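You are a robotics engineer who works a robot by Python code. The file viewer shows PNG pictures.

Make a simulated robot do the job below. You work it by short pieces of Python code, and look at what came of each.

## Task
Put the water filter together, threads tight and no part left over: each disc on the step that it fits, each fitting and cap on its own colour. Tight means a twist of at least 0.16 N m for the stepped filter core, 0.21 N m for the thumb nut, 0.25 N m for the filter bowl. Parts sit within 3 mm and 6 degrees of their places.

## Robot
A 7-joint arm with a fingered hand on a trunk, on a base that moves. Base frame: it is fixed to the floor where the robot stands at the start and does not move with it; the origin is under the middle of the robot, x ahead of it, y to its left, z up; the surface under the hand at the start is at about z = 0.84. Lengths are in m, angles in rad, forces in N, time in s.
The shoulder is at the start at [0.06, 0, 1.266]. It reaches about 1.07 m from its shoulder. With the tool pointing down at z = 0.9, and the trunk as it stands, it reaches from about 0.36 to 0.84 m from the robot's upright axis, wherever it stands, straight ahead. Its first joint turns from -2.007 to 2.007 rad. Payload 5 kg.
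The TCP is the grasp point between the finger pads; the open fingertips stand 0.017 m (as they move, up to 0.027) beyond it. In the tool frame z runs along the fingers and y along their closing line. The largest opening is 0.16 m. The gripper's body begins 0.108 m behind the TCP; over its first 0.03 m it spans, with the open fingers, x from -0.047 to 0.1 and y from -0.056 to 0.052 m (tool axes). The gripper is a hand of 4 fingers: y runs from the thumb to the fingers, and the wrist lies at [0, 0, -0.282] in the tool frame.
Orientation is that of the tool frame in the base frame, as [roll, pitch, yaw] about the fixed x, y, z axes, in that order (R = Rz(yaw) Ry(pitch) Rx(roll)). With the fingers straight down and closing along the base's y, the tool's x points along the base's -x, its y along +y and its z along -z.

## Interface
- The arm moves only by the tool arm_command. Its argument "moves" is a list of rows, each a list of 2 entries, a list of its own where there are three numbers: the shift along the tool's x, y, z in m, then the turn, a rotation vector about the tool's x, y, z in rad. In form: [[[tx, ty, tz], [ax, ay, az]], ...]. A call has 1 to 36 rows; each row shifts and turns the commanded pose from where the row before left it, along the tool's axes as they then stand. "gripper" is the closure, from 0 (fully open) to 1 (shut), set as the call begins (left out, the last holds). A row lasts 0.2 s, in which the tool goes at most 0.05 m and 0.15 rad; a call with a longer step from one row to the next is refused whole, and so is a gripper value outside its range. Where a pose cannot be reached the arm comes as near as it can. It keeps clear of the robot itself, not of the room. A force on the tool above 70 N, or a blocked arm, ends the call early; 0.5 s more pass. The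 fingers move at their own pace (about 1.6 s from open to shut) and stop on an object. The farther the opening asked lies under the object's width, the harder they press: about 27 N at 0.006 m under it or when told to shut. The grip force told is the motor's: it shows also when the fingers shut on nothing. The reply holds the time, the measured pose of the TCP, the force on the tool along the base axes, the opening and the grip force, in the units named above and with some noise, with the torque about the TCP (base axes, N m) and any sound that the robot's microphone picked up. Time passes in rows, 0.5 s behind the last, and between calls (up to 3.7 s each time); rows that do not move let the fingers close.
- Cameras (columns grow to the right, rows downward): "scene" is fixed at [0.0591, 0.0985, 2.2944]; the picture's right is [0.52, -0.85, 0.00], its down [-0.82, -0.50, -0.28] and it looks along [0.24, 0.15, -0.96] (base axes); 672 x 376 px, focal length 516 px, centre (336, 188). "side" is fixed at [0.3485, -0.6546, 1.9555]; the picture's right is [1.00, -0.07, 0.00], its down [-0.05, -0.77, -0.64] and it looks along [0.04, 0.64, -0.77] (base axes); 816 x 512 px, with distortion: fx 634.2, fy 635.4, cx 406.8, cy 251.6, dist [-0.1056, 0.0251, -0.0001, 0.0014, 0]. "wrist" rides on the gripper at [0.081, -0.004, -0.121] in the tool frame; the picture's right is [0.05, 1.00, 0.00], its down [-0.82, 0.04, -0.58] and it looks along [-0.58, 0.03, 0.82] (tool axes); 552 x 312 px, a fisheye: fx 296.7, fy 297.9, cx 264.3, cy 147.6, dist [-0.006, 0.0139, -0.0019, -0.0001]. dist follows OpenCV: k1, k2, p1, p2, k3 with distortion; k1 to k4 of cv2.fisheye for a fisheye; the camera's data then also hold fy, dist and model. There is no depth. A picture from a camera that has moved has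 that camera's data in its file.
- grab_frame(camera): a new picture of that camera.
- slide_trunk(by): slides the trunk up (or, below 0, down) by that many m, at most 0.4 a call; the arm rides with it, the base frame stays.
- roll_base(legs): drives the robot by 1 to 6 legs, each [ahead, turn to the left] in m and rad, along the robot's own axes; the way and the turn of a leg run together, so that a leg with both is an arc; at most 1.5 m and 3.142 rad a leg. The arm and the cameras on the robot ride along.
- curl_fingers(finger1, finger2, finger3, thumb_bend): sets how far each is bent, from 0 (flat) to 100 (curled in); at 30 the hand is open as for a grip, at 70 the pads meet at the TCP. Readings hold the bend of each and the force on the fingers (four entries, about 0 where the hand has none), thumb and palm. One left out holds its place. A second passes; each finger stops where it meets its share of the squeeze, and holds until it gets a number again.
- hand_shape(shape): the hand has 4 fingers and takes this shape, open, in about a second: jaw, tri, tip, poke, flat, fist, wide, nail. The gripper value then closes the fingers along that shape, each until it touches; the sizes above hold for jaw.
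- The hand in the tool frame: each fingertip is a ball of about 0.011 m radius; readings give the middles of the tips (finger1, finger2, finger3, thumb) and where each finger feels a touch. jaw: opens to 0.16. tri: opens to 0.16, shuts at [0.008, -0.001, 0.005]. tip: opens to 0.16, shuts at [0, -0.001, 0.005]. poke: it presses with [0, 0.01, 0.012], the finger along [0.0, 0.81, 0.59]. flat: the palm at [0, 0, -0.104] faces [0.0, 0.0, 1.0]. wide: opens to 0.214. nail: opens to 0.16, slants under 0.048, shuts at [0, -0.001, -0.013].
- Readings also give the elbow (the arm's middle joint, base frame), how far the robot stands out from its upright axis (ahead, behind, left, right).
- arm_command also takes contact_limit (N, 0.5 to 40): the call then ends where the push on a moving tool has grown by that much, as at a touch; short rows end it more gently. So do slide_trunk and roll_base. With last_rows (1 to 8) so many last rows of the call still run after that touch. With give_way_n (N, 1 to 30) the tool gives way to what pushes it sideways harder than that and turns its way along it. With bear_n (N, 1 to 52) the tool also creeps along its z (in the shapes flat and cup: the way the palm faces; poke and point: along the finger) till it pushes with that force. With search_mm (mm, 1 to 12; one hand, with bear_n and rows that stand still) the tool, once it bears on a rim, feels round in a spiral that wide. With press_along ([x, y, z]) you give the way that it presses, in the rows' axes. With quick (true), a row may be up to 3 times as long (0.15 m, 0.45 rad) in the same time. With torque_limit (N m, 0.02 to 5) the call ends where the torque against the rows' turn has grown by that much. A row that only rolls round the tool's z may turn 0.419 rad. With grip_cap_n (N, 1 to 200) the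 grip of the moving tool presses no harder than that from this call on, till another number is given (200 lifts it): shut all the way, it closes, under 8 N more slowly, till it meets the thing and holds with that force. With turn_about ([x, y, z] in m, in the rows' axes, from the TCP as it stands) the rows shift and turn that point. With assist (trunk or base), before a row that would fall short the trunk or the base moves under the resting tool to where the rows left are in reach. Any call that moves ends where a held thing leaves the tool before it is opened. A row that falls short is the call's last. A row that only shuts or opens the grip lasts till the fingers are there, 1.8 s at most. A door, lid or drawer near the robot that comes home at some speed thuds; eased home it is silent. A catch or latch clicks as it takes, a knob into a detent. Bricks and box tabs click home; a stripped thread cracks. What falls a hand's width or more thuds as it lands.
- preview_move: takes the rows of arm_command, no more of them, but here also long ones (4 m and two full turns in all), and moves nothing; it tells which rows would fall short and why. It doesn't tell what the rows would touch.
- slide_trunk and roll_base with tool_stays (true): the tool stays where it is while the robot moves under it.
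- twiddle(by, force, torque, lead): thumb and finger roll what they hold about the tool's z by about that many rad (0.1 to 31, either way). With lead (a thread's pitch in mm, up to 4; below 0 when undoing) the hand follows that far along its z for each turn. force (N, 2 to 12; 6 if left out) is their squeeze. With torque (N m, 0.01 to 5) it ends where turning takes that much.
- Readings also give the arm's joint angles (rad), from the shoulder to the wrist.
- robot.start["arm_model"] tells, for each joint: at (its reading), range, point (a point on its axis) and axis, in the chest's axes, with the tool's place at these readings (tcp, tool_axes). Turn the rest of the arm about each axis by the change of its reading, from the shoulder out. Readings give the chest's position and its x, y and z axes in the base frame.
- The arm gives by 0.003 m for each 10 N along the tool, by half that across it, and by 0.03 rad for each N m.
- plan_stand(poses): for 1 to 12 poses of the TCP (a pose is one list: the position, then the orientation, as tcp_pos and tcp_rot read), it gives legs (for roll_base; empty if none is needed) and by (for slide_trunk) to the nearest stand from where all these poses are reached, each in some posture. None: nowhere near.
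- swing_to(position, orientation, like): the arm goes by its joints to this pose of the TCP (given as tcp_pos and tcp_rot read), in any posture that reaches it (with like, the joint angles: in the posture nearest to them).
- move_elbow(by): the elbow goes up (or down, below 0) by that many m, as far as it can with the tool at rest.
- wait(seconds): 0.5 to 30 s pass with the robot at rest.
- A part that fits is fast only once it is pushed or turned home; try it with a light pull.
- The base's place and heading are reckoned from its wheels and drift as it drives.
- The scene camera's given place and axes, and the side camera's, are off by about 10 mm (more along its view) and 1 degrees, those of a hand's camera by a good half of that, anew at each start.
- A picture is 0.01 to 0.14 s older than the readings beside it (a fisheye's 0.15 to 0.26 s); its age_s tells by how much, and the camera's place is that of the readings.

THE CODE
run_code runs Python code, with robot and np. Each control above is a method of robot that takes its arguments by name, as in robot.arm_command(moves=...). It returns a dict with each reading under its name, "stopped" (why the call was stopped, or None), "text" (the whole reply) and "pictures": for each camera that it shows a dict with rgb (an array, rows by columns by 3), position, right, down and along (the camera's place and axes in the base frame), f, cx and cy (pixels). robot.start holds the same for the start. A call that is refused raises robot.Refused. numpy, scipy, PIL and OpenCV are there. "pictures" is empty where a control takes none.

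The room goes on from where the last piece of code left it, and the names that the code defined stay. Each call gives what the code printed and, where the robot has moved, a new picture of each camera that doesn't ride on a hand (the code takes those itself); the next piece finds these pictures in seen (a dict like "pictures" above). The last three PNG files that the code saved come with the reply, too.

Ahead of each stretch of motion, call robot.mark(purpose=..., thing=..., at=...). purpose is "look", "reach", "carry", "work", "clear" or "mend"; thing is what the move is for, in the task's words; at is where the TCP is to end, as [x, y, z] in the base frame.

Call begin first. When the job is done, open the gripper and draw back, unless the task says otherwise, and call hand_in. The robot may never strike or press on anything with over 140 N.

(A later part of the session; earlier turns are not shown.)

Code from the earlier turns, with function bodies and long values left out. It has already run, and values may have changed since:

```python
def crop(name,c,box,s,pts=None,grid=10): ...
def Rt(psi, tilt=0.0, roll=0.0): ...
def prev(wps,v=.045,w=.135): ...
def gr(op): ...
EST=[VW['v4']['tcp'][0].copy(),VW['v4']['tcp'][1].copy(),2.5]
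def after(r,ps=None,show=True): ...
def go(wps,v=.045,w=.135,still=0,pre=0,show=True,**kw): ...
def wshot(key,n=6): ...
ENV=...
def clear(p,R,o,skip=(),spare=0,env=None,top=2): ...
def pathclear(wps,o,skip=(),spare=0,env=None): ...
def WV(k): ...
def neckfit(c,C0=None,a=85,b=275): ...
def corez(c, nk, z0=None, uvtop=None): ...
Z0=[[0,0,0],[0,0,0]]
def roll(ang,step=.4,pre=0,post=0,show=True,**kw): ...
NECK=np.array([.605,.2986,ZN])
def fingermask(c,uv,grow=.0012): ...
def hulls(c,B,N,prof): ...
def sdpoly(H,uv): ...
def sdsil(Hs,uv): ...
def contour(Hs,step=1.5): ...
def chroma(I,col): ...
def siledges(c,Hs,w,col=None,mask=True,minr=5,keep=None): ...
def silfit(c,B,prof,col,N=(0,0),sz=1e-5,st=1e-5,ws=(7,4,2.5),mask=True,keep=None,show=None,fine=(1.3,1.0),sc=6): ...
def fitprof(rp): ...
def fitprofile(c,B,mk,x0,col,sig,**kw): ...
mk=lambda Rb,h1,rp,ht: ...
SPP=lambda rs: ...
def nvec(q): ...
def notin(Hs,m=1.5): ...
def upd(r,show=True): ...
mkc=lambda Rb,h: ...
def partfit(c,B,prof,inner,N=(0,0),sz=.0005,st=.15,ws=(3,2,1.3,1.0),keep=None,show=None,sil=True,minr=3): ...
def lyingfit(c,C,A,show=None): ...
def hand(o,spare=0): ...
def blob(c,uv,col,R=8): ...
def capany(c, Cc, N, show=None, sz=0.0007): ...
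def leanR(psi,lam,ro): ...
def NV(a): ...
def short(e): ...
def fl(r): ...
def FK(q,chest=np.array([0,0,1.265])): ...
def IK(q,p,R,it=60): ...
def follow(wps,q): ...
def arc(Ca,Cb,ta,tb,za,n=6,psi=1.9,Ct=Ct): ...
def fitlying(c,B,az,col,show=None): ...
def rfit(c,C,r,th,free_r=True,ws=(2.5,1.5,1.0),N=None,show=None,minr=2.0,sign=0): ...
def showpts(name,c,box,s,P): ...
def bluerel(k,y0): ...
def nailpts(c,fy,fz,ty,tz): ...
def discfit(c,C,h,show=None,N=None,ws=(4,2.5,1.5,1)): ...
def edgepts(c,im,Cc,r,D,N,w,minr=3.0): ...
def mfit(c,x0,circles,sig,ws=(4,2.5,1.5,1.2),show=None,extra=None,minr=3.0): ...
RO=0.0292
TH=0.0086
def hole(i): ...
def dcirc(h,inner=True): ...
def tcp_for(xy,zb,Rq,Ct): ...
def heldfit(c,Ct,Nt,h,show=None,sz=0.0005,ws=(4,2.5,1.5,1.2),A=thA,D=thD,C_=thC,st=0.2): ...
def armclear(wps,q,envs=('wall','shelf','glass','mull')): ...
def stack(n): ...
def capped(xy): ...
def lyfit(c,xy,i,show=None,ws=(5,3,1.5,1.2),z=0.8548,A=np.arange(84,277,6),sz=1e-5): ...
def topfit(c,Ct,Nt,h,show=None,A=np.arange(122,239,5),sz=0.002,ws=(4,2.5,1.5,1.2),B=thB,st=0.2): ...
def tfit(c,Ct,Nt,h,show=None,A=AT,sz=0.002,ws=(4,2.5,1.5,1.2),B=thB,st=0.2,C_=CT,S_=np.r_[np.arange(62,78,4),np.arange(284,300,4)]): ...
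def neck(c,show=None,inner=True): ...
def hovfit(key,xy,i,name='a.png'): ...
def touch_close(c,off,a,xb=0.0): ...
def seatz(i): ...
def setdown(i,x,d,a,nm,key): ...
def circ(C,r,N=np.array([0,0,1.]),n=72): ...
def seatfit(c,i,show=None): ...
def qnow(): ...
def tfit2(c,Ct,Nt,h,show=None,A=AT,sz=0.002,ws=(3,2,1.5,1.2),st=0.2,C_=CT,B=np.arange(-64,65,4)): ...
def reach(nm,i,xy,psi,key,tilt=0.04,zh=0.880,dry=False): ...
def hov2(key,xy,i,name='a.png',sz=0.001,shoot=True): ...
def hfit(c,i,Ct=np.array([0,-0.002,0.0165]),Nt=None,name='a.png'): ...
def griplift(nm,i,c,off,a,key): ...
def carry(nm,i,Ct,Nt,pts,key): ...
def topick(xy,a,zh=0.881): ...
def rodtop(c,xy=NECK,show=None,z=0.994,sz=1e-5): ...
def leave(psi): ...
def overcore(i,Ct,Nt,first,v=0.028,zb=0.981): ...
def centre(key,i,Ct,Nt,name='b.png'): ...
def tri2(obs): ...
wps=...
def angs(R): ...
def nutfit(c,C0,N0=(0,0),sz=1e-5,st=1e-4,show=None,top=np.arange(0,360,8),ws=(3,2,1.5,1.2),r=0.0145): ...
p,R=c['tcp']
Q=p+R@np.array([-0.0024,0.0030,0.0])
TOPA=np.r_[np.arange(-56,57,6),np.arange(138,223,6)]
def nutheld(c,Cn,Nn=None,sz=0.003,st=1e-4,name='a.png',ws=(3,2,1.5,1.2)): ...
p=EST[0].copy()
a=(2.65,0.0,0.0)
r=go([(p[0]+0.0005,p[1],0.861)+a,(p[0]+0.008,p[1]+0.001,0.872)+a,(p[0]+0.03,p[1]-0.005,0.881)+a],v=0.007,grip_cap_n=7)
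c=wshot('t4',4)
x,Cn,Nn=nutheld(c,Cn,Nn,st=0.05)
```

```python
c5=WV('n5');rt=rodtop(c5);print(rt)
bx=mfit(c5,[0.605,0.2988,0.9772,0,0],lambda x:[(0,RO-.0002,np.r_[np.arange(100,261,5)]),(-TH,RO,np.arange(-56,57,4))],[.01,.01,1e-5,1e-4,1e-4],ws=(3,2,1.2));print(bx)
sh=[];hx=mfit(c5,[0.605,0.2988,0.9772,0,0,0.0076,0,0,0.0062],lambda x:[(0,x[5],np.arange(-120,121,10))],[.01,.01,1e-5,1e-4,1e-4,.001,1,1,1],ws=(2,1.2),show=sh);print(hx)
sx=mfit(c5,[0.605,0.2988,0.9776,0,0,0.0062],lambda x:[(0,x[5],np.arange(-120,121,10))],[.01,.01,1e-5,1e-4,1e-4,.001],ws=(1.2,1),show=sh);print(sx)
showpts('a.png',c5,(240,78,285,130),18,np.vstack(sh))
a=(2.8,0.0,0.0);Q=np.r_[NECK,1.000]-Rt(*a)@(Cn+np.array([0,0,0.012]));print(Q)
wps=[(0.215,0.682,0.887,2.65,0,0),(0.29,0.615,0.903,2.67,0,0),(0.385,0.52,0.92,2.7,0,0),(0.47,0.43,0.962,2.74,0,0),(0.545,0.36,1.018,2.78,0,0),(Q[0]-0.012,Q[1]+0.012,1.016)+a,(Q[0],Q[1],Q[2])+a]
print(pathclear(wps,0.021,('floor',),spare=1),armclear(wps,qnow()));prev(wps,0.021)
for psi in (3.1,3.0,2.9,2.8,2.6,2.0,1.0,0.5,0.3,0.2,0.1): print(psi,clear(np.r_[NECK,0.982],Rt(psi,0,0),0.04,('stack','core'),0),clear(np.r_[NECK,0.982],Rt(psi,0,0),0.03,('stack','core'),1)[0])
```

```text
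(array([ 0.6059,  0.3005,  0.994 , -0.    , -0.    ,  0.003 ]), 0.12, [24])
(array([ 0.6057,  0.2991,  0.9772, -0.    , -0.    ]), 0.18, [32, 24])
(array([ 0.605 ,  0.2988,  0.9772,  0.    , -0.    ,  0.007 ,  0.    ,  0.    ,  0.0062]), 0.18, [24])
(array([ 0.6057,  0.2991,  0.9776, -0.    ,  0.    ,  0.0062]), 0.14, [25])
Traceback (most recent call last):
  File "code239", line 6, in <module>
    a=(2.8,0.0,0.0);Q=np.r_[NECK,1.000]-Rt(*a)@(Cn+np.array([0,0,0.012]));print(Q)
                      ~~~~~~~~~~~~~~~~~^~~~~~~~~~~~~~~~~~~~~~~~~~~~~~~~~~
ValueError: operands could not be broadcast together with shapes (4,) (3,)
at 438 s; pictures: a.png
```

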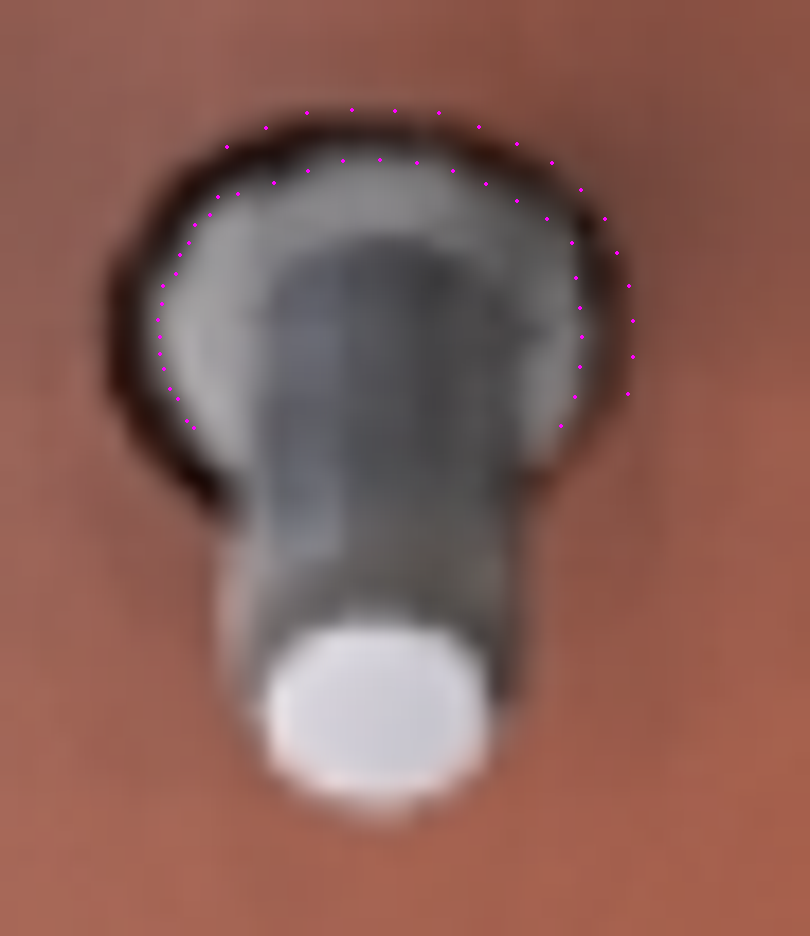

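```python
NK=np.array([0.605,0.2988])
a=(2.8,0.0,0.0);Q=np.r_[NK,1.003]-Rt(*a)@(Cn+np.array([0,0,0.012]));print(Q)
wps=[(0.215,0.682,0.887,2.65,0,0),(0.29,0.615,0.903,2.67,0,0),(0.385,0.52,0.92,2.7,0,0),(0.47,0.43,0.962,2.74,0,0),(0.545,0.36,1.02,2.78,0,0),(Q[0]-0.012,Q[1]+0.012,1.019)+a,(Q[0],Q[1],Q[2])+a]
print(pathclear(wps,0.021,('floor',),spare=1),armclear(wps,qnow()));prev(wps,0.021)
for psi in (3.1,3.0,2.9,2.8,2.6,2.0,1.0,0.5,0.3,0.2,0.1): print(psi,clear(np.r_[NK,0.979],Rt(psi,0,0),0.04,('stack','core'),0),clear(np.r_[NK,0.979],Rt(psi,0,0),0.03,('stack','core'),1)[0])
```

```text
[0.604  0.2975 1.01  ]
((16.7, 'cam', 'glass'), array([0.604, 0.298, 1.01 ])) ((0.054, 'glass', array([0.604, 0.298, 1.01 ])), array([ 0.25,  1.33,  1.37,  1.52,  2.33, -1.67,  0.5 ]), np.float64(0.0))
30 every row is in reach
3.1 [(3.9, 'cam', 'glass'), (42.6, 'wrist', 'glass')] (3.9, 'cam', 'glass')
3.0 [(6.9, 'cam', 'glass'), (40.9, 'palm', 'glass')] (6.9, 'cam', 'glass')
2.9 [(10.8, 'cam', 'glass'), (39.3, 'palm', 'glass')] (10.8, 'cam', 'glass')
2.8 [(15.3, 'cam', 'glass'), (38.1, 'palm', 'glass')] (15.3, 'cam', 'glass')
2.6 [(26.3, 'cam', 'glass'), (28.8, 'th', 'glass')] (26.3, 'cam', 'glass')
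2.0 [(11.9, 'th', 'glass'), (42.6, 'wrist', 'glass')] (14.4, 'th', 'glass')
1.0 [(38.2, 'palm', 'glass'), (39.7, 'th', 'glass')] (38.2, 'palm', 'glass')
0.5 [(36.4, 'box', 'glass'), (42.6, 'wrist', 'glass')] (36.4, 'box', 'glass')
0.3 [(37.3, 'box', 'glass'), (42.6, 'wrist', 'glass')] (37.3, 'box', 'glass')
0.2 [(36.5, 'box', 'glass'), (42.6, 'wrist', 'glass')] (36.5, 'box', 'glass')
0.1 [(33.9, 'f3', 'glass'), (36.3, 'box', 'glass')] (36.3, 'box', 'glass')
at 438 s; pictures: scene, side
```

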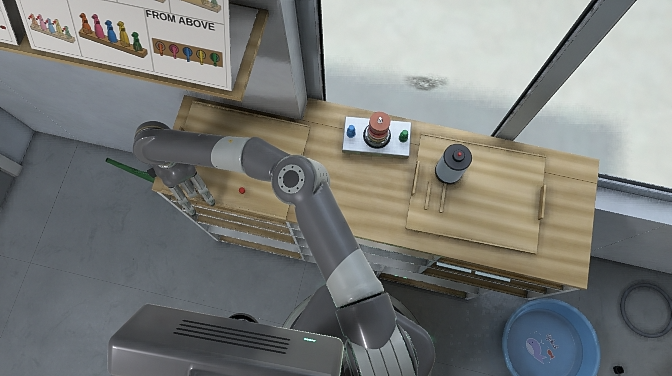

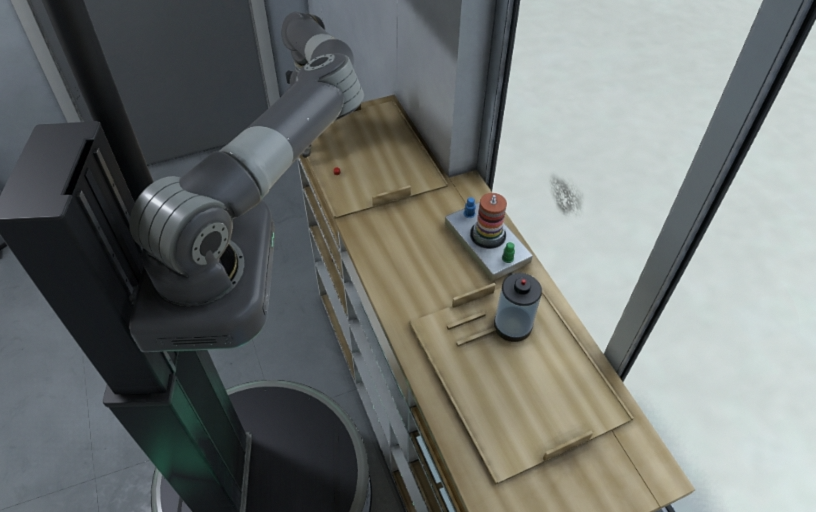

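```python
r=go(wps,v=0.021,still=1);fl(r);print(r['joint angles'])
c=wshot('t5',4);x,Cn2,Nn2=nutheld(c,Cn,Nn,st=0.05,sz=0.001,name=None)
crop('a.png',c,(180,20,350,190),6)
```

```text
t 444.4 stop: None | pos [0.6068 0.2979 1.0095] psi/tilt [ 2.806 -0.001  0.003] F [0.1, 0.2, -0.7] M [-0.02, 0.01, -0.02] open 0.0206 grip 6.9
['bend: [26.0, 71.0, 27.0, 55.0]', 'finger forces: [0.1, 5.3, 0.0, 0.0, 5.2, 0.0]', 'touch: [-, [-0.0026, 0.0131, -0.0017], -, [0.0041, -0.0156, -0.0023]]']
[0.244, 1.33, 1.374, 1.51, 2.328, -1.665, 0.485]
shot t5 tcp [0.6057 0.2986 1.0093] [ 2.8058 -0.0012  0.0035]
nut (array([0.607 , 0.3001, 1.0133, 0.0376, 0.0405]), 0.22, [33, 22, 14]) [ 0.0008 -0.0019 -0.004 ] [ 0.0234 -0.054  -0.9983]
at 444 s; pictures: scene, side, a.png
```

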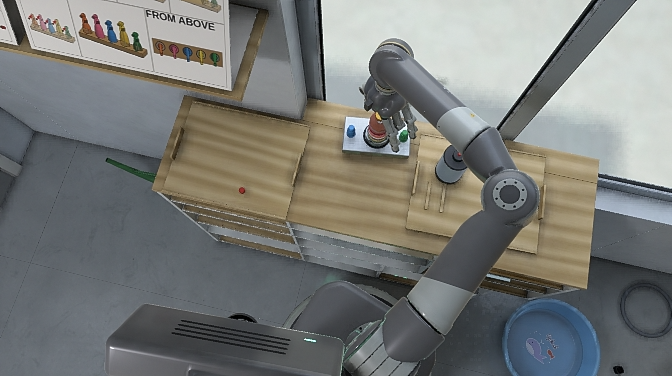

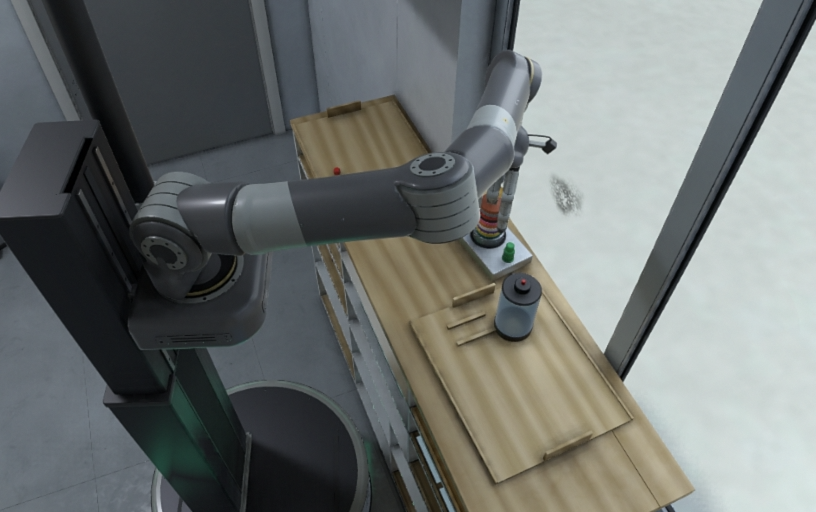

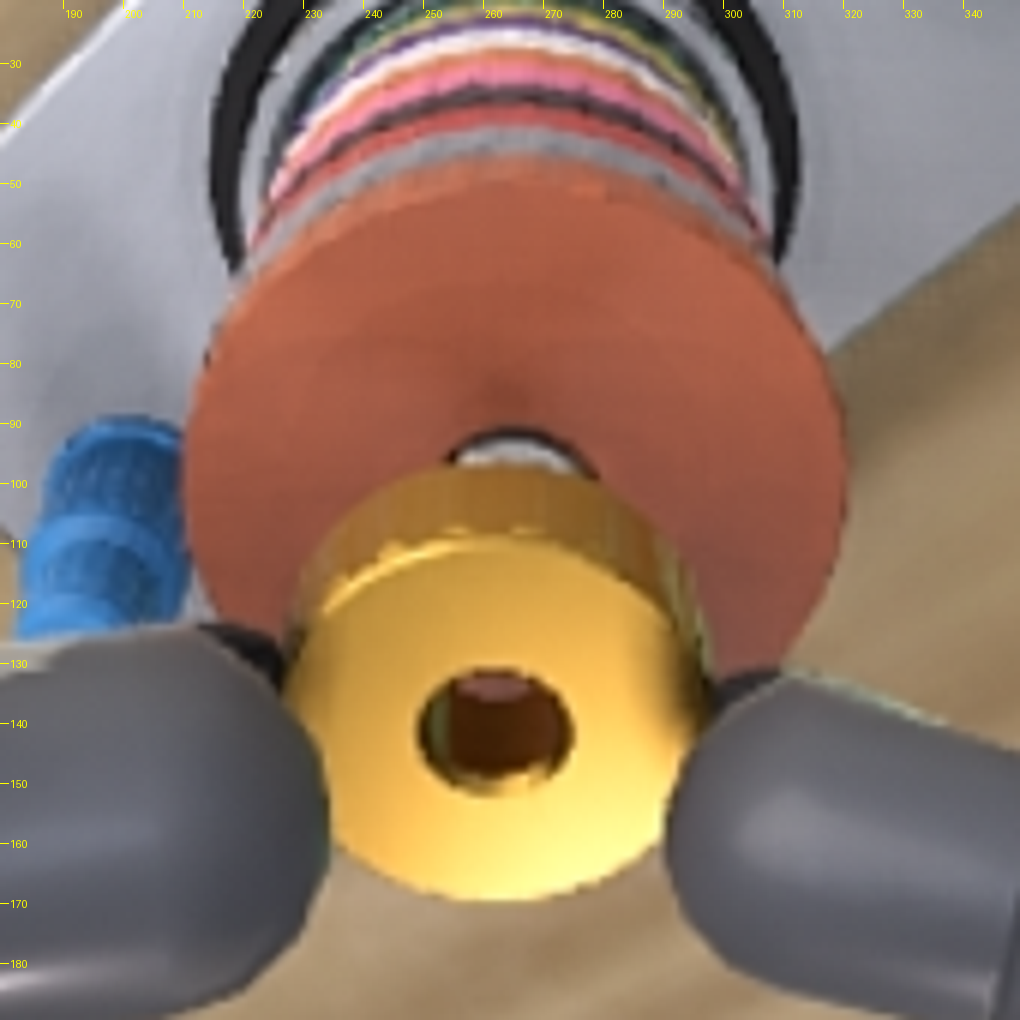

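```python
def brownfit(c,show=None,top=np.r_[np.arange(66,115,4),np.arange(246,295,4)],sz=0.0015):
    return mfit(c,[0.605,0.2988,0.9772,0,0],lambda x:[(0,RO-.0001,top),(-TH,RO,np.arange(-52,53,4)),(0,0.0076,np.arange(-45,46,9))],[.01,.01,sz,1e-4,1e-4],ws=(4,2.5,1.5,1.2),show=show)
sh=[];bx=brownfit(c,sh);print(bx)
p,R=c['tcp']
for st in (1e-4,0.03,0.1):
    sh2=[];x=mfit(c,np.r_[p+R@Cn2,0,0],lambda x:[(0,0.0147,TOPA),(0,0.0053,np.arange(0,360,15)),(-0.0119,0.015,np.arange(-66,67,6))],[.003,.003,.002,st,st],ws=(2,1.5,1.2),show=sh2)
    B=x[0][:3]-0.012*NV(x[0][3:5]);print(x,'tool',R.T@(x[0][:3]-p),'bottom',B,'delta',bx[0][:2]-B[:2])
showpts('a.png',c,(200,35,330,180),7,np.vstack(sh+sh2))
crop('b.png',WV('t4'),(215,90,310,180),11);crop('c.png',c,(215,90,310,180),11)
```

```text
(array([0.6047, 0.2987, 0.9763, 0.    , 0.    ]), 0.26, [25, 26, 0])
(array([0.6069, 0.3   , 1.0135, 0.    , 0.    ]), 0.16, [27, 23, 19]) tool [ 0.0008 -0.0017 -0.0042] bottom [0.6069 0.3    1.0015] delta [-0.0022 -0.0012]
(array([0.607 , 0.3001, 1.0133, 0.0284, 0.0237]), 0.25, [32, 22, 20]) tool [ 0.0008 -0.0019 -0.004 ] bottom [0.6067 0.2998 1.0013] delta [-0.0019 -0.0011]
(array([0.607 , 0.3001, 1.0133, 0.0296, 0.0252]), 0.24, [32, 22, 20]) tool [ 0.0008 -0.0019 -0.0039] bottom [0.6067 0.2998 1.0013] delta [-0.0019 -0.0011]
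at 444 s; pictures: a.png, b.png, c.png
```

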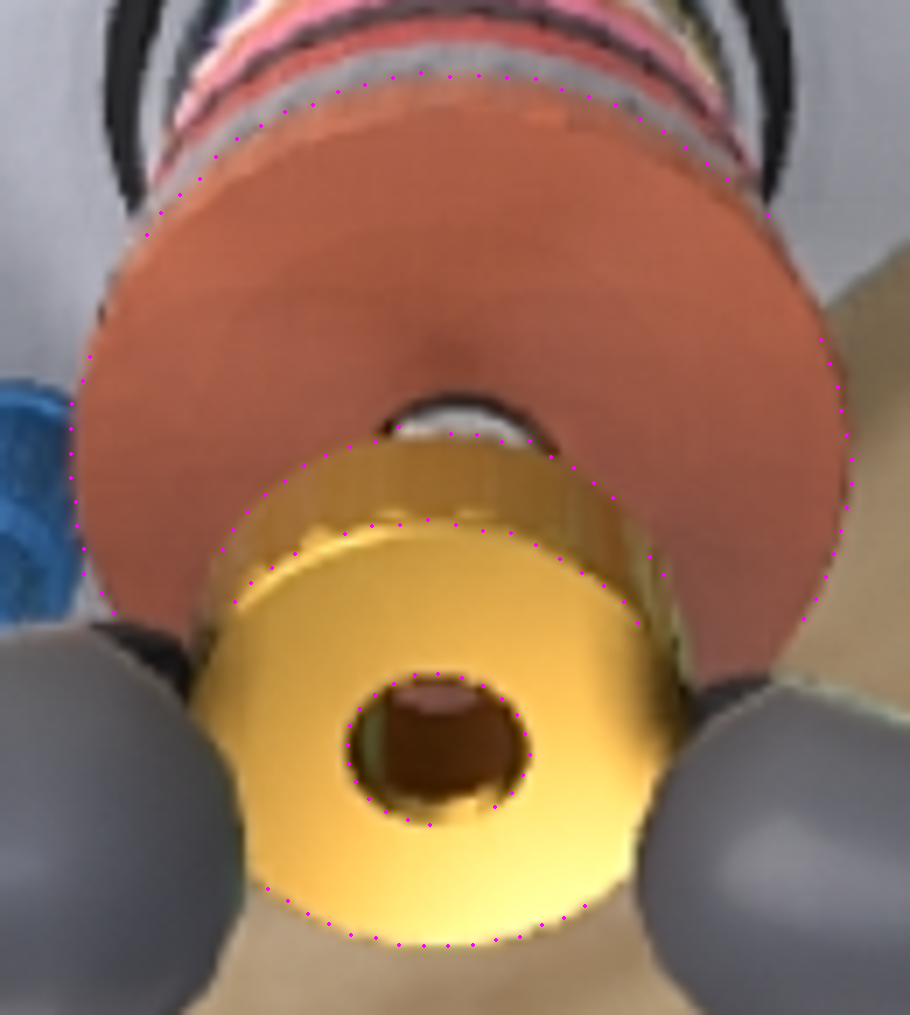

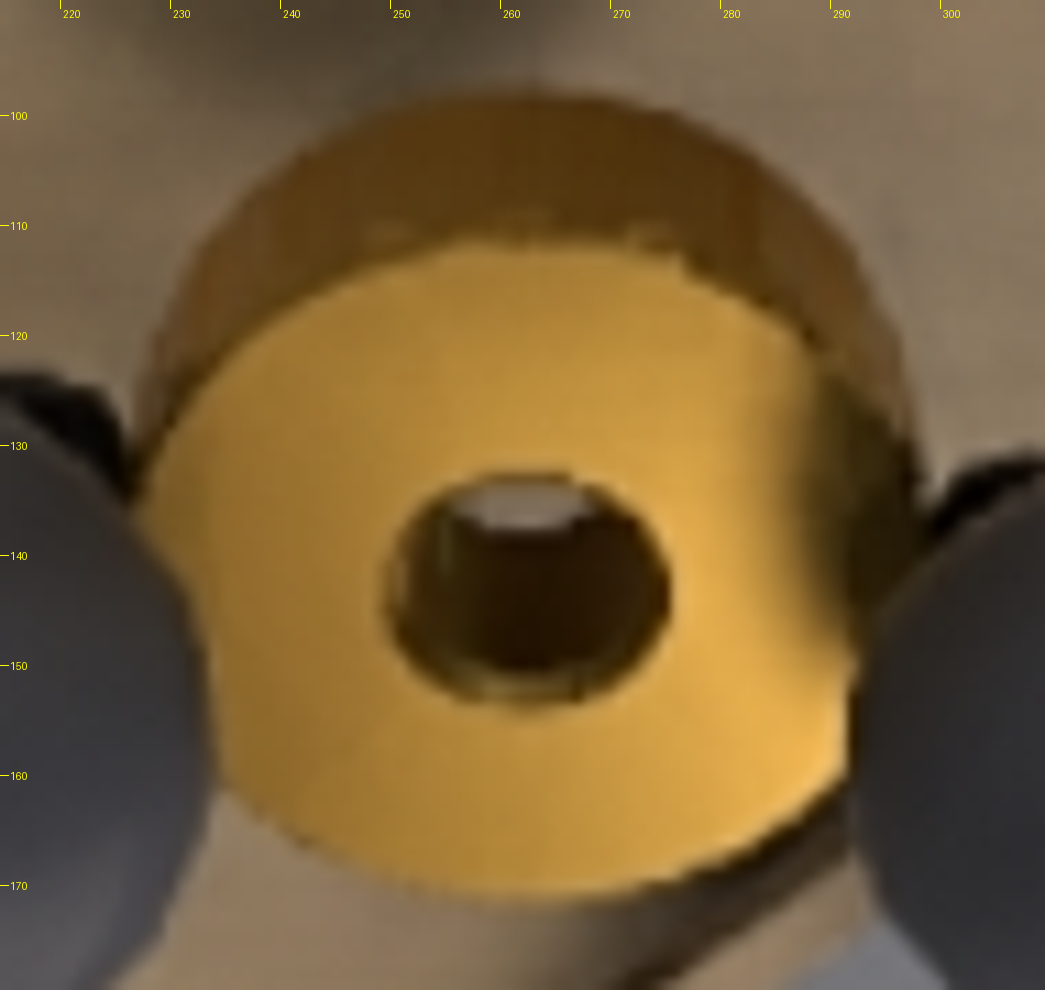

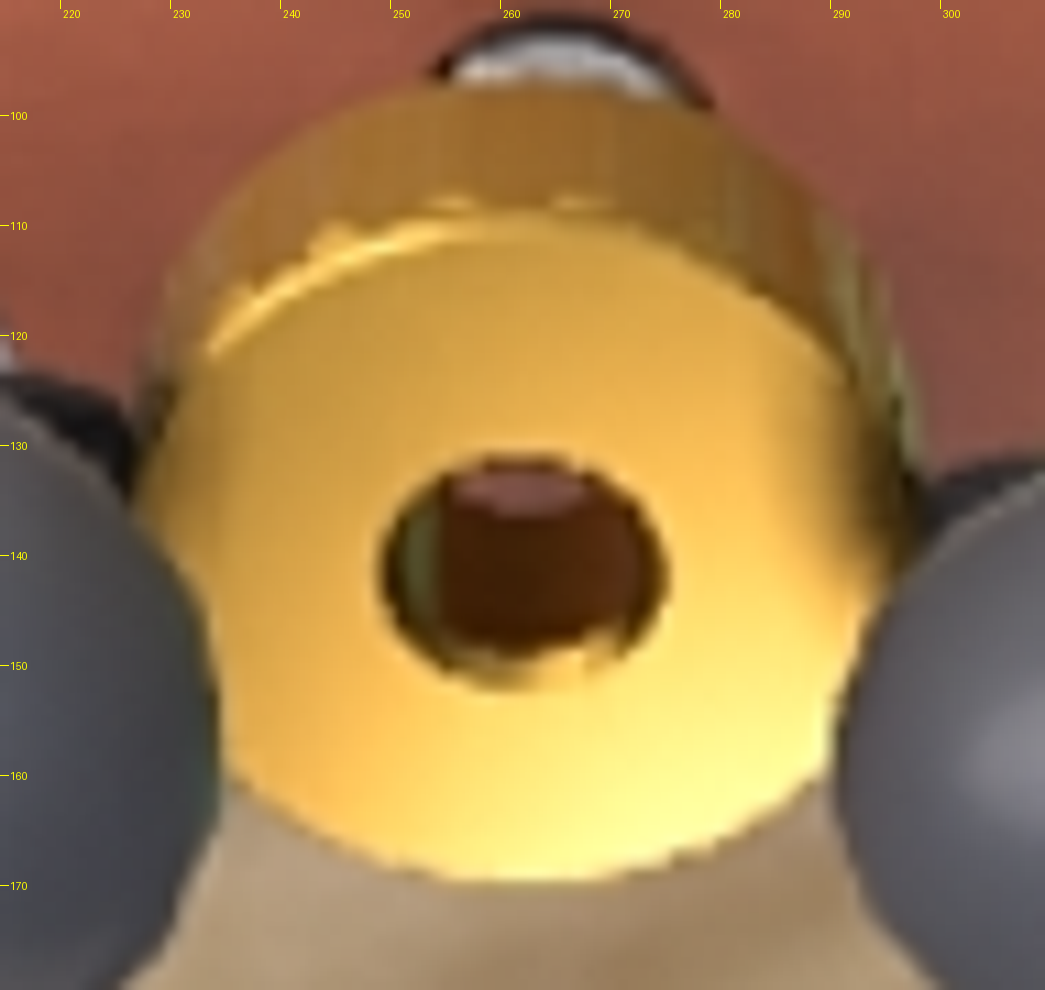

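```python
Q=p+np.array([-0.0018,-0.0012,0]);a=(2.8,0.0,0.008)
r=go([(Q[0],Q[1],Q[2]-0.003)+a,(Q[0],Q[1],Q[2]-0.021)+a],v=0.002,contact_limit=2.5);fl(r)
c=wshot('t6',4);x,Cn2,Nn2=nutheld(c,Cn2,Nn2,st=0.05,sz=0.001,name=None);print(brownfit(c))
crop('a.png',c,(190,40,340,190),7)
```

```text
t 447.3 stop: stopped in row 12: the force on the tool changed by as much as was asked; the commanded pose now lies on the row's line, as far along as the tool got | pos [0.6043 0.2986 0.9896] psi/tilt [ 2.799 -0.003  0.004] F [-1.2, -0.8, 1.4] M [-0.02, -0.04, -0.01] open 0.0205 grip 7.1
['bend: [26.0, 71.0, 27.0, 55.0]', 'finger forces: [0.1, 6.2, 0.1, 0.0, 5.4, 0.0]', 'touch: [-, [-0.002, 0.0133, -0.0022], -, [0.0017, -0.0161, -0.0013]]']
shot t6 tcp [0.6039 0.299  0.9895] [ 2.7979 -0.0028  0.004 ]
nut (array([0.6051, 0.3004, 0.9933, 0.0421, 0.0303]), 0.25, [33, 23, 16]) [ 0.0007 -0.0017 -0.0038] [ 0.0322 -0.0466 -0.9984]
(array([ 0.6055,  0.2999,  0.9773, -0.    ,  0.    ]), 0.36, [18, 26, 7])
at 447 s; pictures: scene, side, a.png
```

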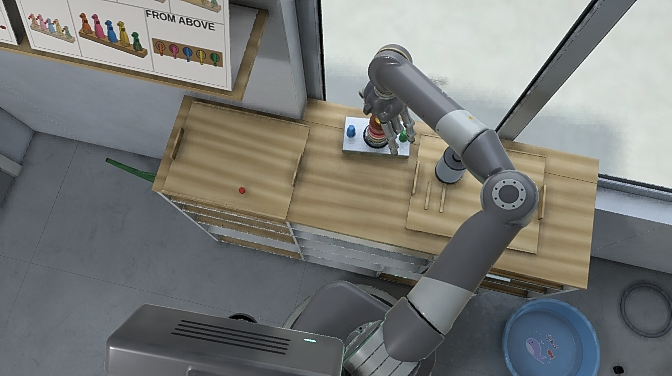

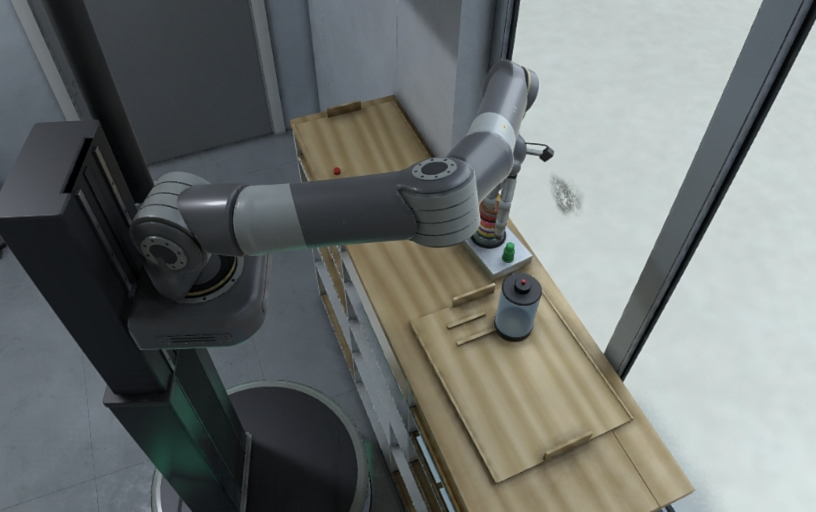

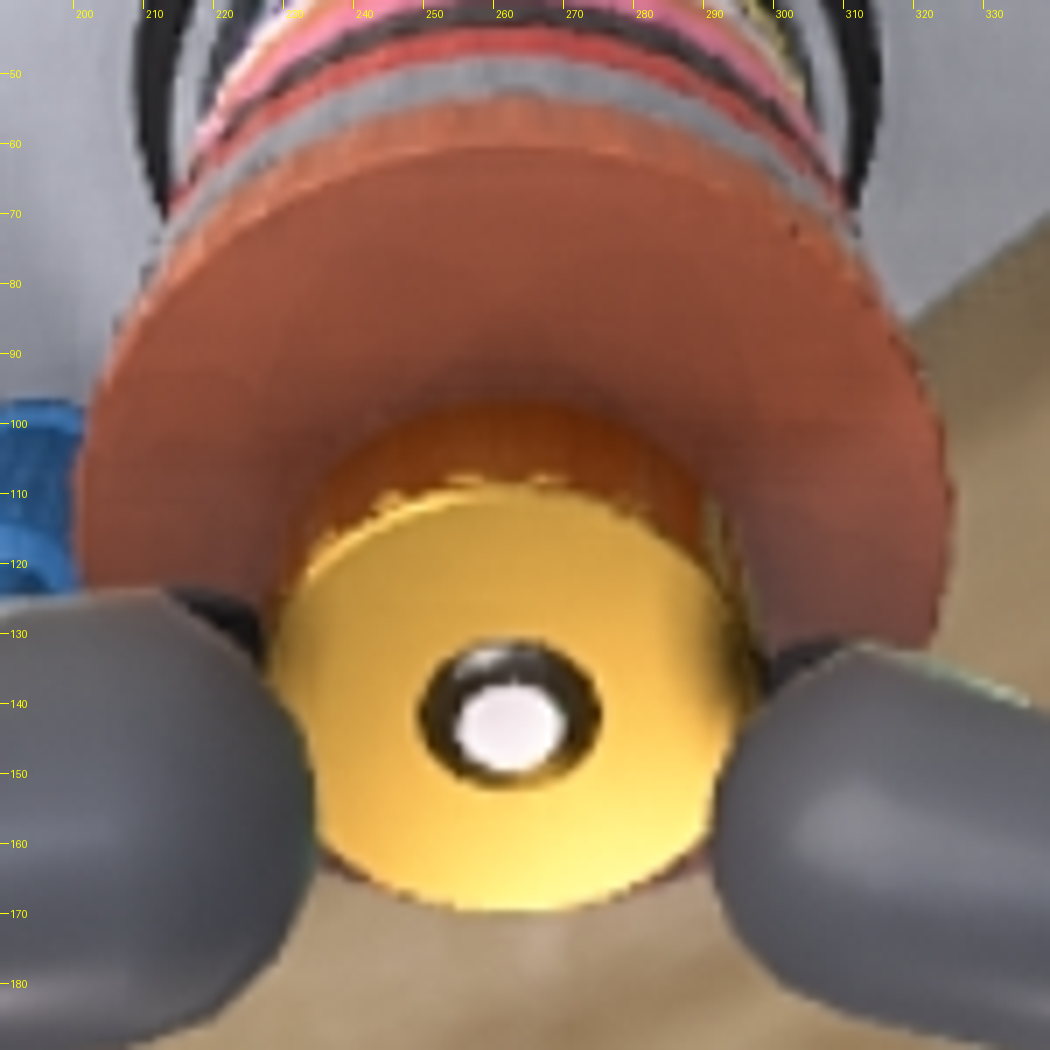

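```python
robot.mark(purpose='work',thing='thumb nut',at=[float(v) for v in EST[0]])
r=after(robot.arm_command(moves=[[[0,0,0],[0,0,0.25]]]*10,turn_about=[0.0006,-0.0017,0],bear_n=2.5,torque_limit=0.15));print(r['text'])
c=wshot('t7',4);x,Cn2,Nn2=nutheld(c,Cn2,Nn2,st=0.05,sz=0.001,name=None);print(brownfit(c))
crop('a.png',c,(190,40,340,190),7)
```

```text
t 449.7 stop: None | pos [0.6055 0.3005 0.9897] psi/tilt [ 0.293  0.008 -0.007] F [-1.2, -0.1, 1.0] M [-0.03, 0.0, 0.03] open 0.0206 grip 7.2
clock: 449.7
tcp_pos: [0.6055, 0.3005, 0.9897]
tcp_rot: [3.135, 0.008, -2.849]
contact_force: [-1.2, -0.1, 1.0]
moment: [-0.03, 0.0, 0.03]
opening: 0.0206
grasp_force: 7.2
shape: nail
bend: [27.0, 71.0, 26.0, 55.0]
finger forces: [0.0, 6.0, 0.0, 0.0, 6.2, 0.1]
fingertips: [[0.0302, 0.0934, 0.0039], [-0.0007, 0.02, -0.0119], [-0.0308, 0.0951, 0.0048], [0.0004, -0.0244, -0.0129]]
touch: [-, [-0.0009, 0.0123, -0.0016], -, [0.0005, -0.0163, -0.0013]]
joint angles: [-0.016, 0.941, 0.737, 1.52, 2.724, -1.119, 2.548]
elbow: [0.3887, 0.0308, 1.4709]
joints allow a turn about the tool's z of: [0.524, -6.283]
trunk travel left (down, up): [-0.876, 0.114]
robot x, y, heading: [-0.0012, 0.0051, 0.001]
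stands out: [0.666, 0.302, 0.415, 0.345]
chest position: [-0.0002, -0.0003, 1.2664]
chest axes: [[1.0, -0.0001, 0.0002], [0.0001, 1.0, -0.0003], [-0.0002, 0.0003, 1.0]]
shot t7 tcp [0.6051 0.3005 0.9898] [ 0.2928  0.0081 -0.0061]
nut (array([ 0.6051,  0.2986,  0.9937, -0.0197, -0.0024]), 0.16, [32, 24, 17]) [ 0.0005 -0.0018 -0.0039] [ 0.0114  0.0095 -0.9999]
(array([ 0.6054,  0.2982,  0.9776, -0.    ,  0.    ]), 0.2, [18, 25, 3])
at 450 s; pictures: scene, side, a.png
```

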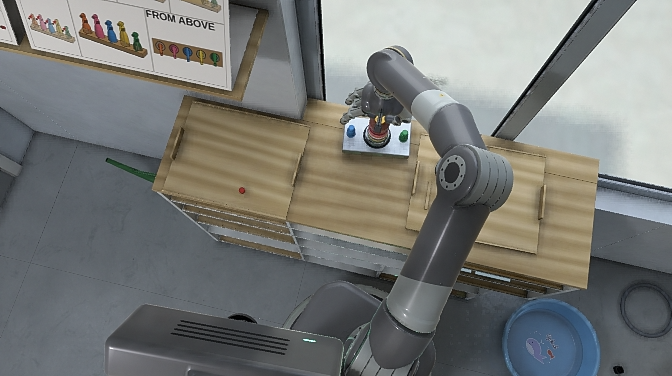

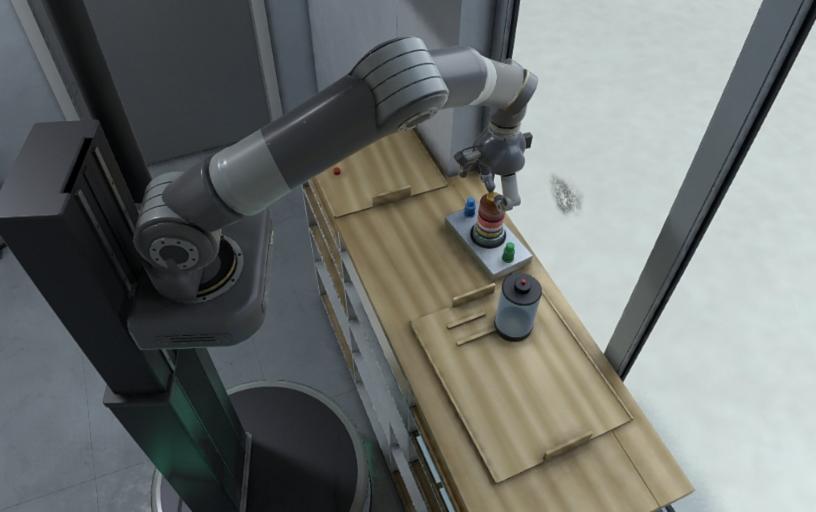

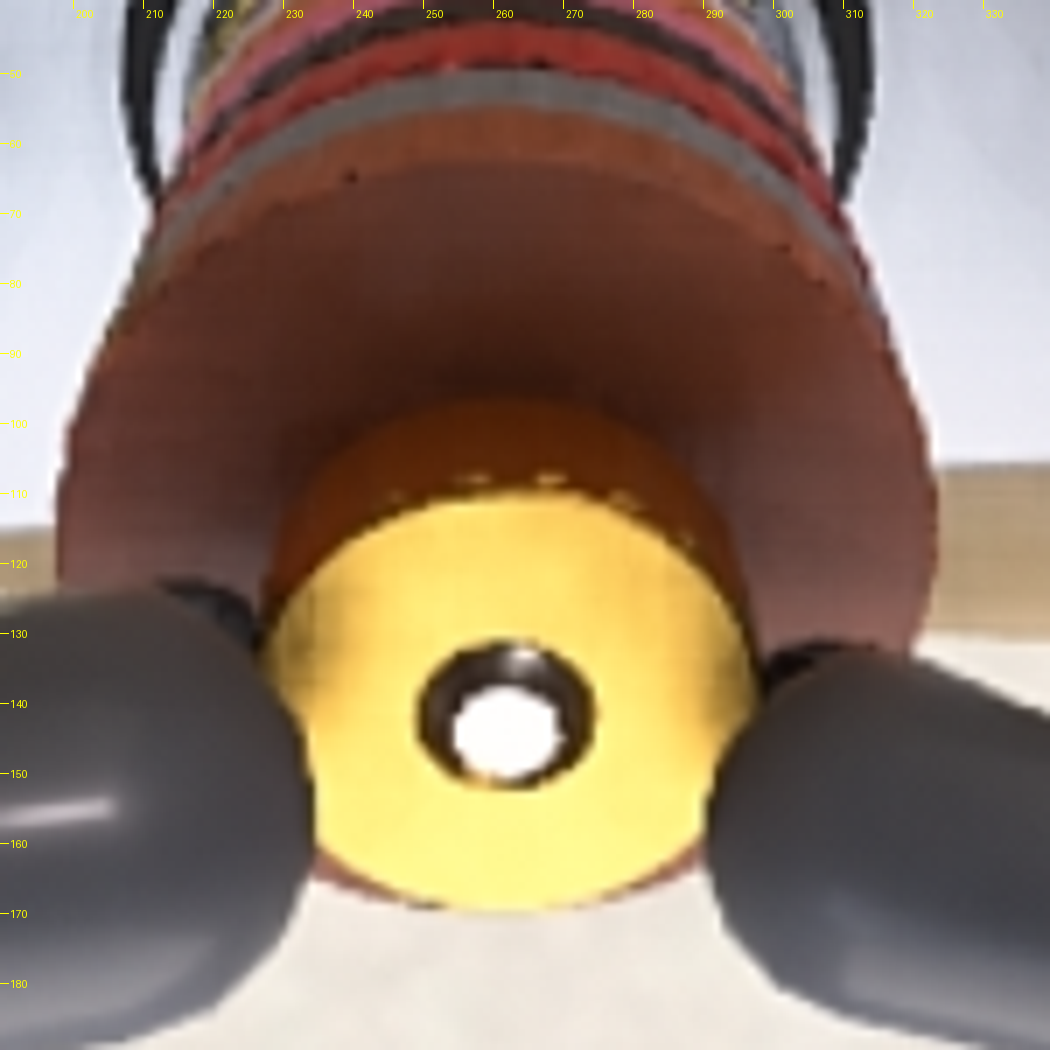

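```python
TA=[0.0004,-0.002,0]
def rows(ang,step): 
    n=int(np.ceil(abs(ang)/step-1e-9));return [[[0,0,0],[0,0,float(ang/n)]]]*n
def back(ang=2.4,shift=None,op=0.040):
    pre=[Z0]+([] if shift is None else [[[float(v) for v in shift],[0,0,0]]])
    return after(robot.arm_command(moves=pre+rows(-ang,.41),turn_about=TA,gripper=gr(op),grip_cap_n=16))
def fwd(ang=2.4,step=.27,op=0.023,tl=.13,cap=16):
    r=after(robot.arm_command(moves=[Z0]+rows(ang,step),turn_about=TA,gripper=gr(op),grip_cap_n=cap,torque_limit=tl));fl(r);return r
p,R=c['tcp'];r=back(2.45,R.T@np.array([0.0003,-0.0003,0.9792-p[2]]))
c=wshot('t8',3);x,Cn3,_=nutheld(c,np.array([0.0005,-0.0018,-0.014]),sz=0.002,name=None,ws=(5,3,2,1.2));print(r['fingertips'],r['finger forces'])
crop('a.png',c,(180,50,350,210),6)
```

```text
t 452.8 stop: None | pos [0.6059 0.297  0.9778] psi/tilt [2.761 0.004 0.005] F [0.4, -0.8, 0.9] M [0.0, 0.02, 0.0] open 0.0399 grip 0.0
shot t8 tcp [0.6051 0.2969 0.9777] [2.7592 0.0042 0.0059]
nut (array([ 0.6071,  0.2976,  0.996 ,  0.    , -0.    ]), 0.42, [19, 10, 9]) [ 0.0015 -0.0015 -0.0183] [-0.0042 -0.0059 -1.    ]
[[0.0299, 0.1227, -0.0127], [-0.0006, 0.0311, -0.0115], [-0.0304, 0.1255, -0.0141], [0.0001, -0.0328, -0.0146]] [0.1, 0.0, 0.0, 0.1, 0.0, 0.1]
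at 453 s; pictures: scene, side, a.png
```

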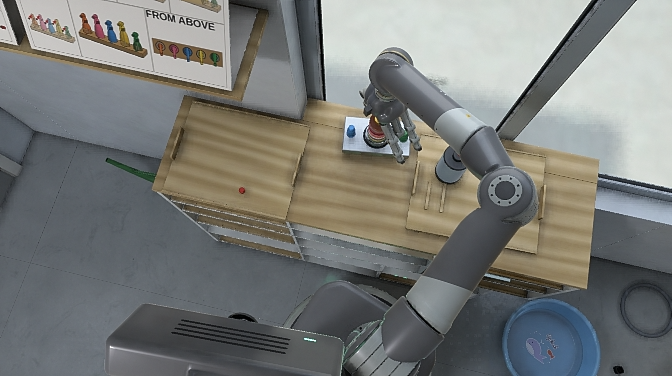

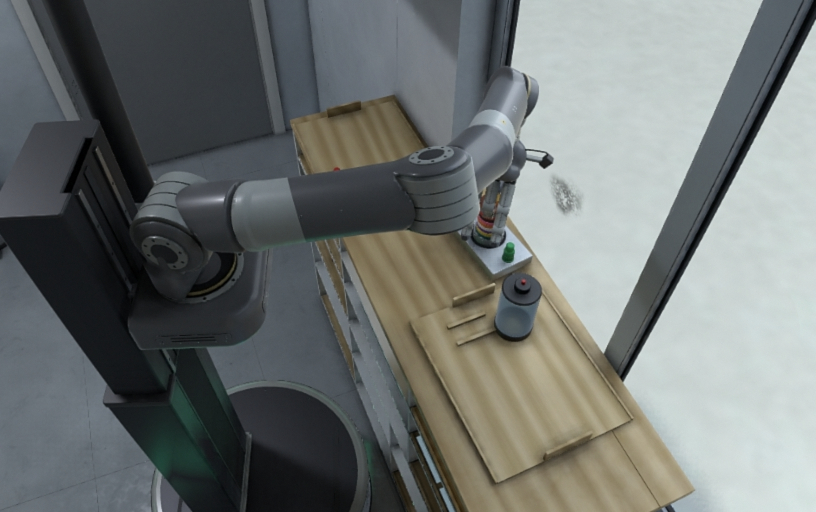

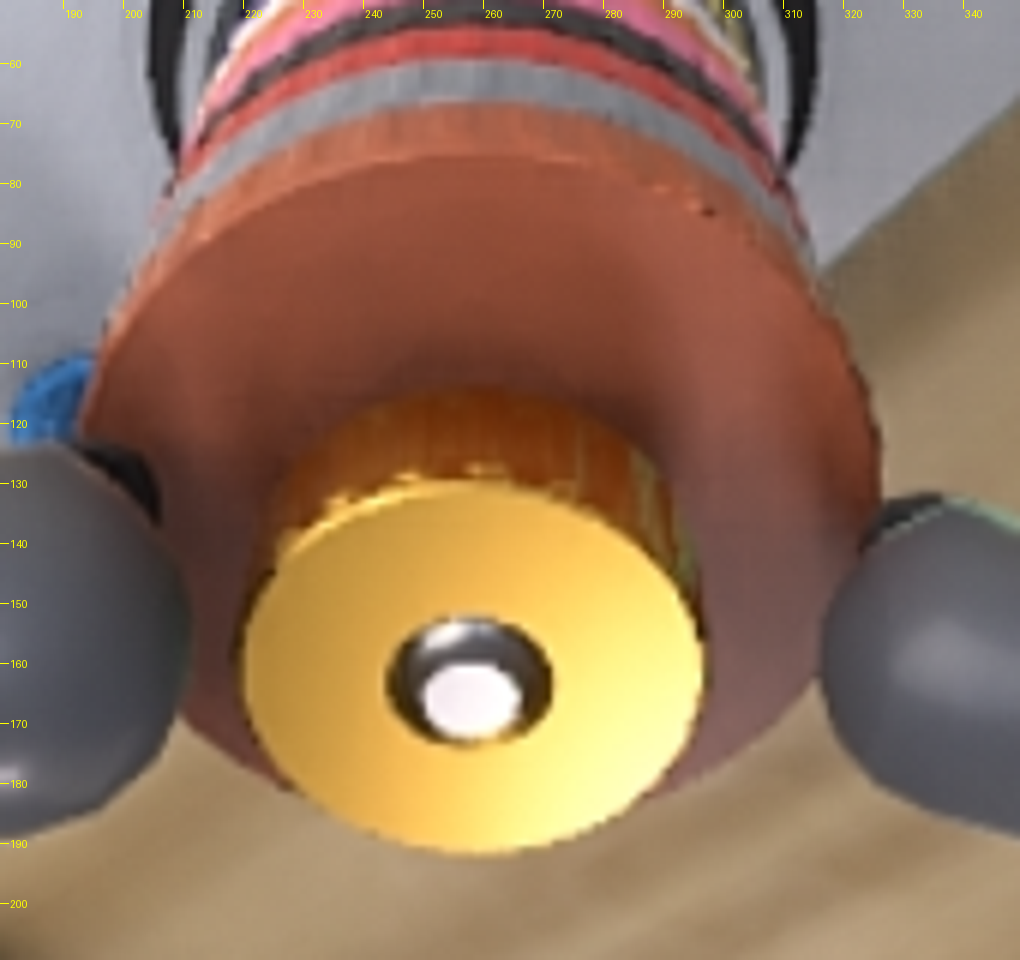

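```python
def nutopen(c,name=None,z0=-0.015):
    p,R=c['tcp'];sh=[];sh2=[]
    bx=mfit(c,[0.605,0.2988,0.9772,0,0],lambda x:[(0,RO-.0001,np.r_[np.arange(-70,71,5),np.arange(146,166,4),np.arange(196,216,4)]),(-TH,RO,np.arange(-52,53,4))],[.01,.01,.002,1e-4,1e-4],ws=(5,3,1.5,1.2),show=sh)
    x=mfit(c,np.r_[bx[0][:2],p[2]-z0,0,0],lambda x:[(0,0.0147,np.r_[np.arange(-56,57,6),np.arange(100,261,6)]),(-0.0119,0.015,np.arange(-50,51,6))],[.002,.002,.003,1e-4,1e-4],ws=(5,3,2,1.2),show=sh)
    print('brown',R.T@(bx[0][:3]-p),bx[1:],'nut',R.T@(x[0][:3]-p),x[1:],'height %.4f'%(x[0][2]-bx[0][2]))
    if name: showpts(name,c,(180,50,350,210),6,np.vstack(sh))
    return R.T@(x[0][:3]-p),R.T@(bx[0][:3]-p)
Cn3,Cb=nutopen(c,'a.png')
```

```text
brown [-0.0009 -0.0028  0.0004] (0.29, [32, 26]) nut [-0.0015 -0.0031 -0.0157] (0.17, [38, 16]) height 0.0161
at 453 s; pictures: a.png
```

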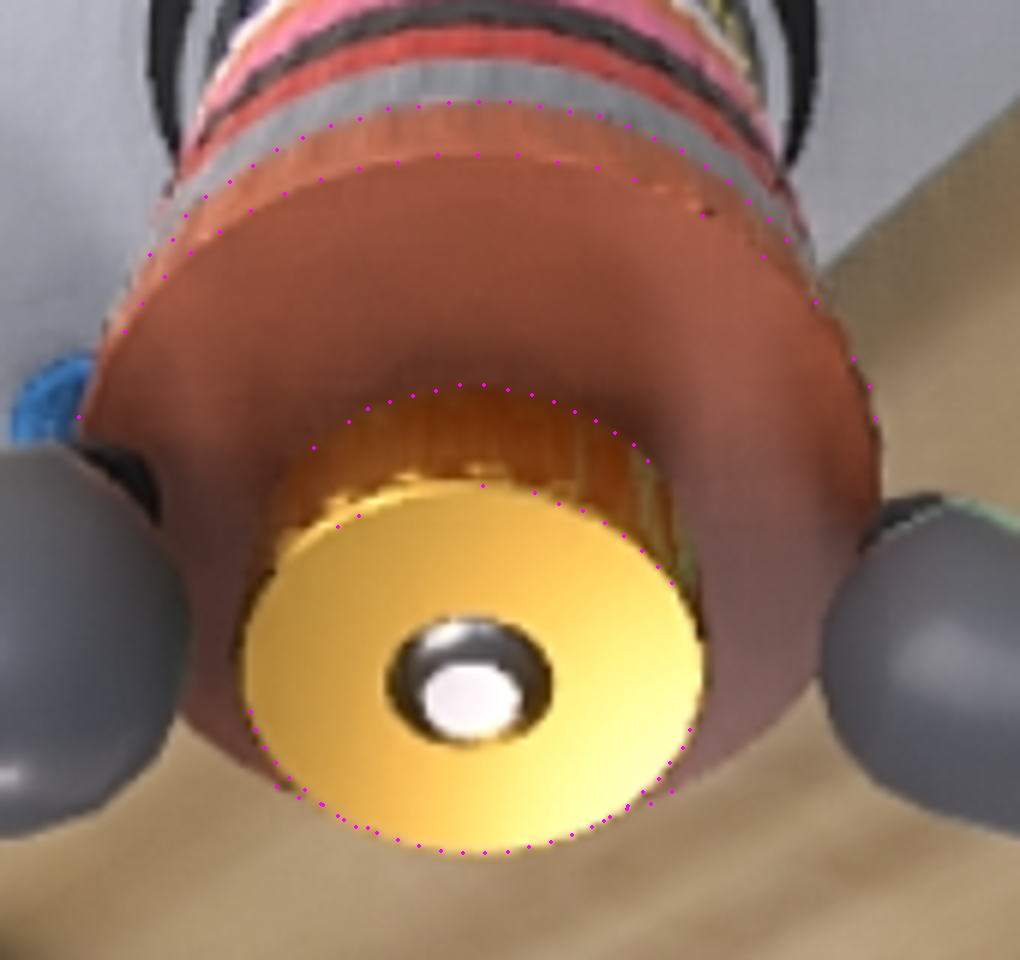

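```python
r=after(robot.arm_command(moves=[[[-0.0013,-0.0009,-0.0004],[0,0,0]],Z0,Z0]+rows(2.4,.27),turn_about=TA,gripper=gr(0.023),grip_cap_n=16,torque_limit=.13));fl(r)
c=wshot('t9',3);Cn3,Cb=nutopen(c,'a.png')
```

```text
t 455.7 stop: None | pos [0.6049 0.301  0.9778] psi/tilt [ 0.345  0.006 -0.007] F [1.1, -1.1, -1.0] M [0.04, 0.05, 0.05] open 0.0246 grip 7.5
['bend: [26.0, 70.0, 26.0, 53.0]', 'finger forces: [0.0, 4.3, 0.1, 0.1, 6.1, 0.0]', 'touch: [-, [0.0008, 0.0135, -0.012], -, [-0.0019, -0.0171, -0.0141]]']
shot t9 tcp [0.6045 0.301  0.9781] [ 0.3429  0.0052 -0.0072]
brown [ 0.0007 -0.0031  0.0017] (0.27, [32, 22]) nut [ 0.0013 -0.0026 -0.0148] (0.26, [40, 17]) height 0.0165
at 456 s; pictures: scene, side, a.png
```

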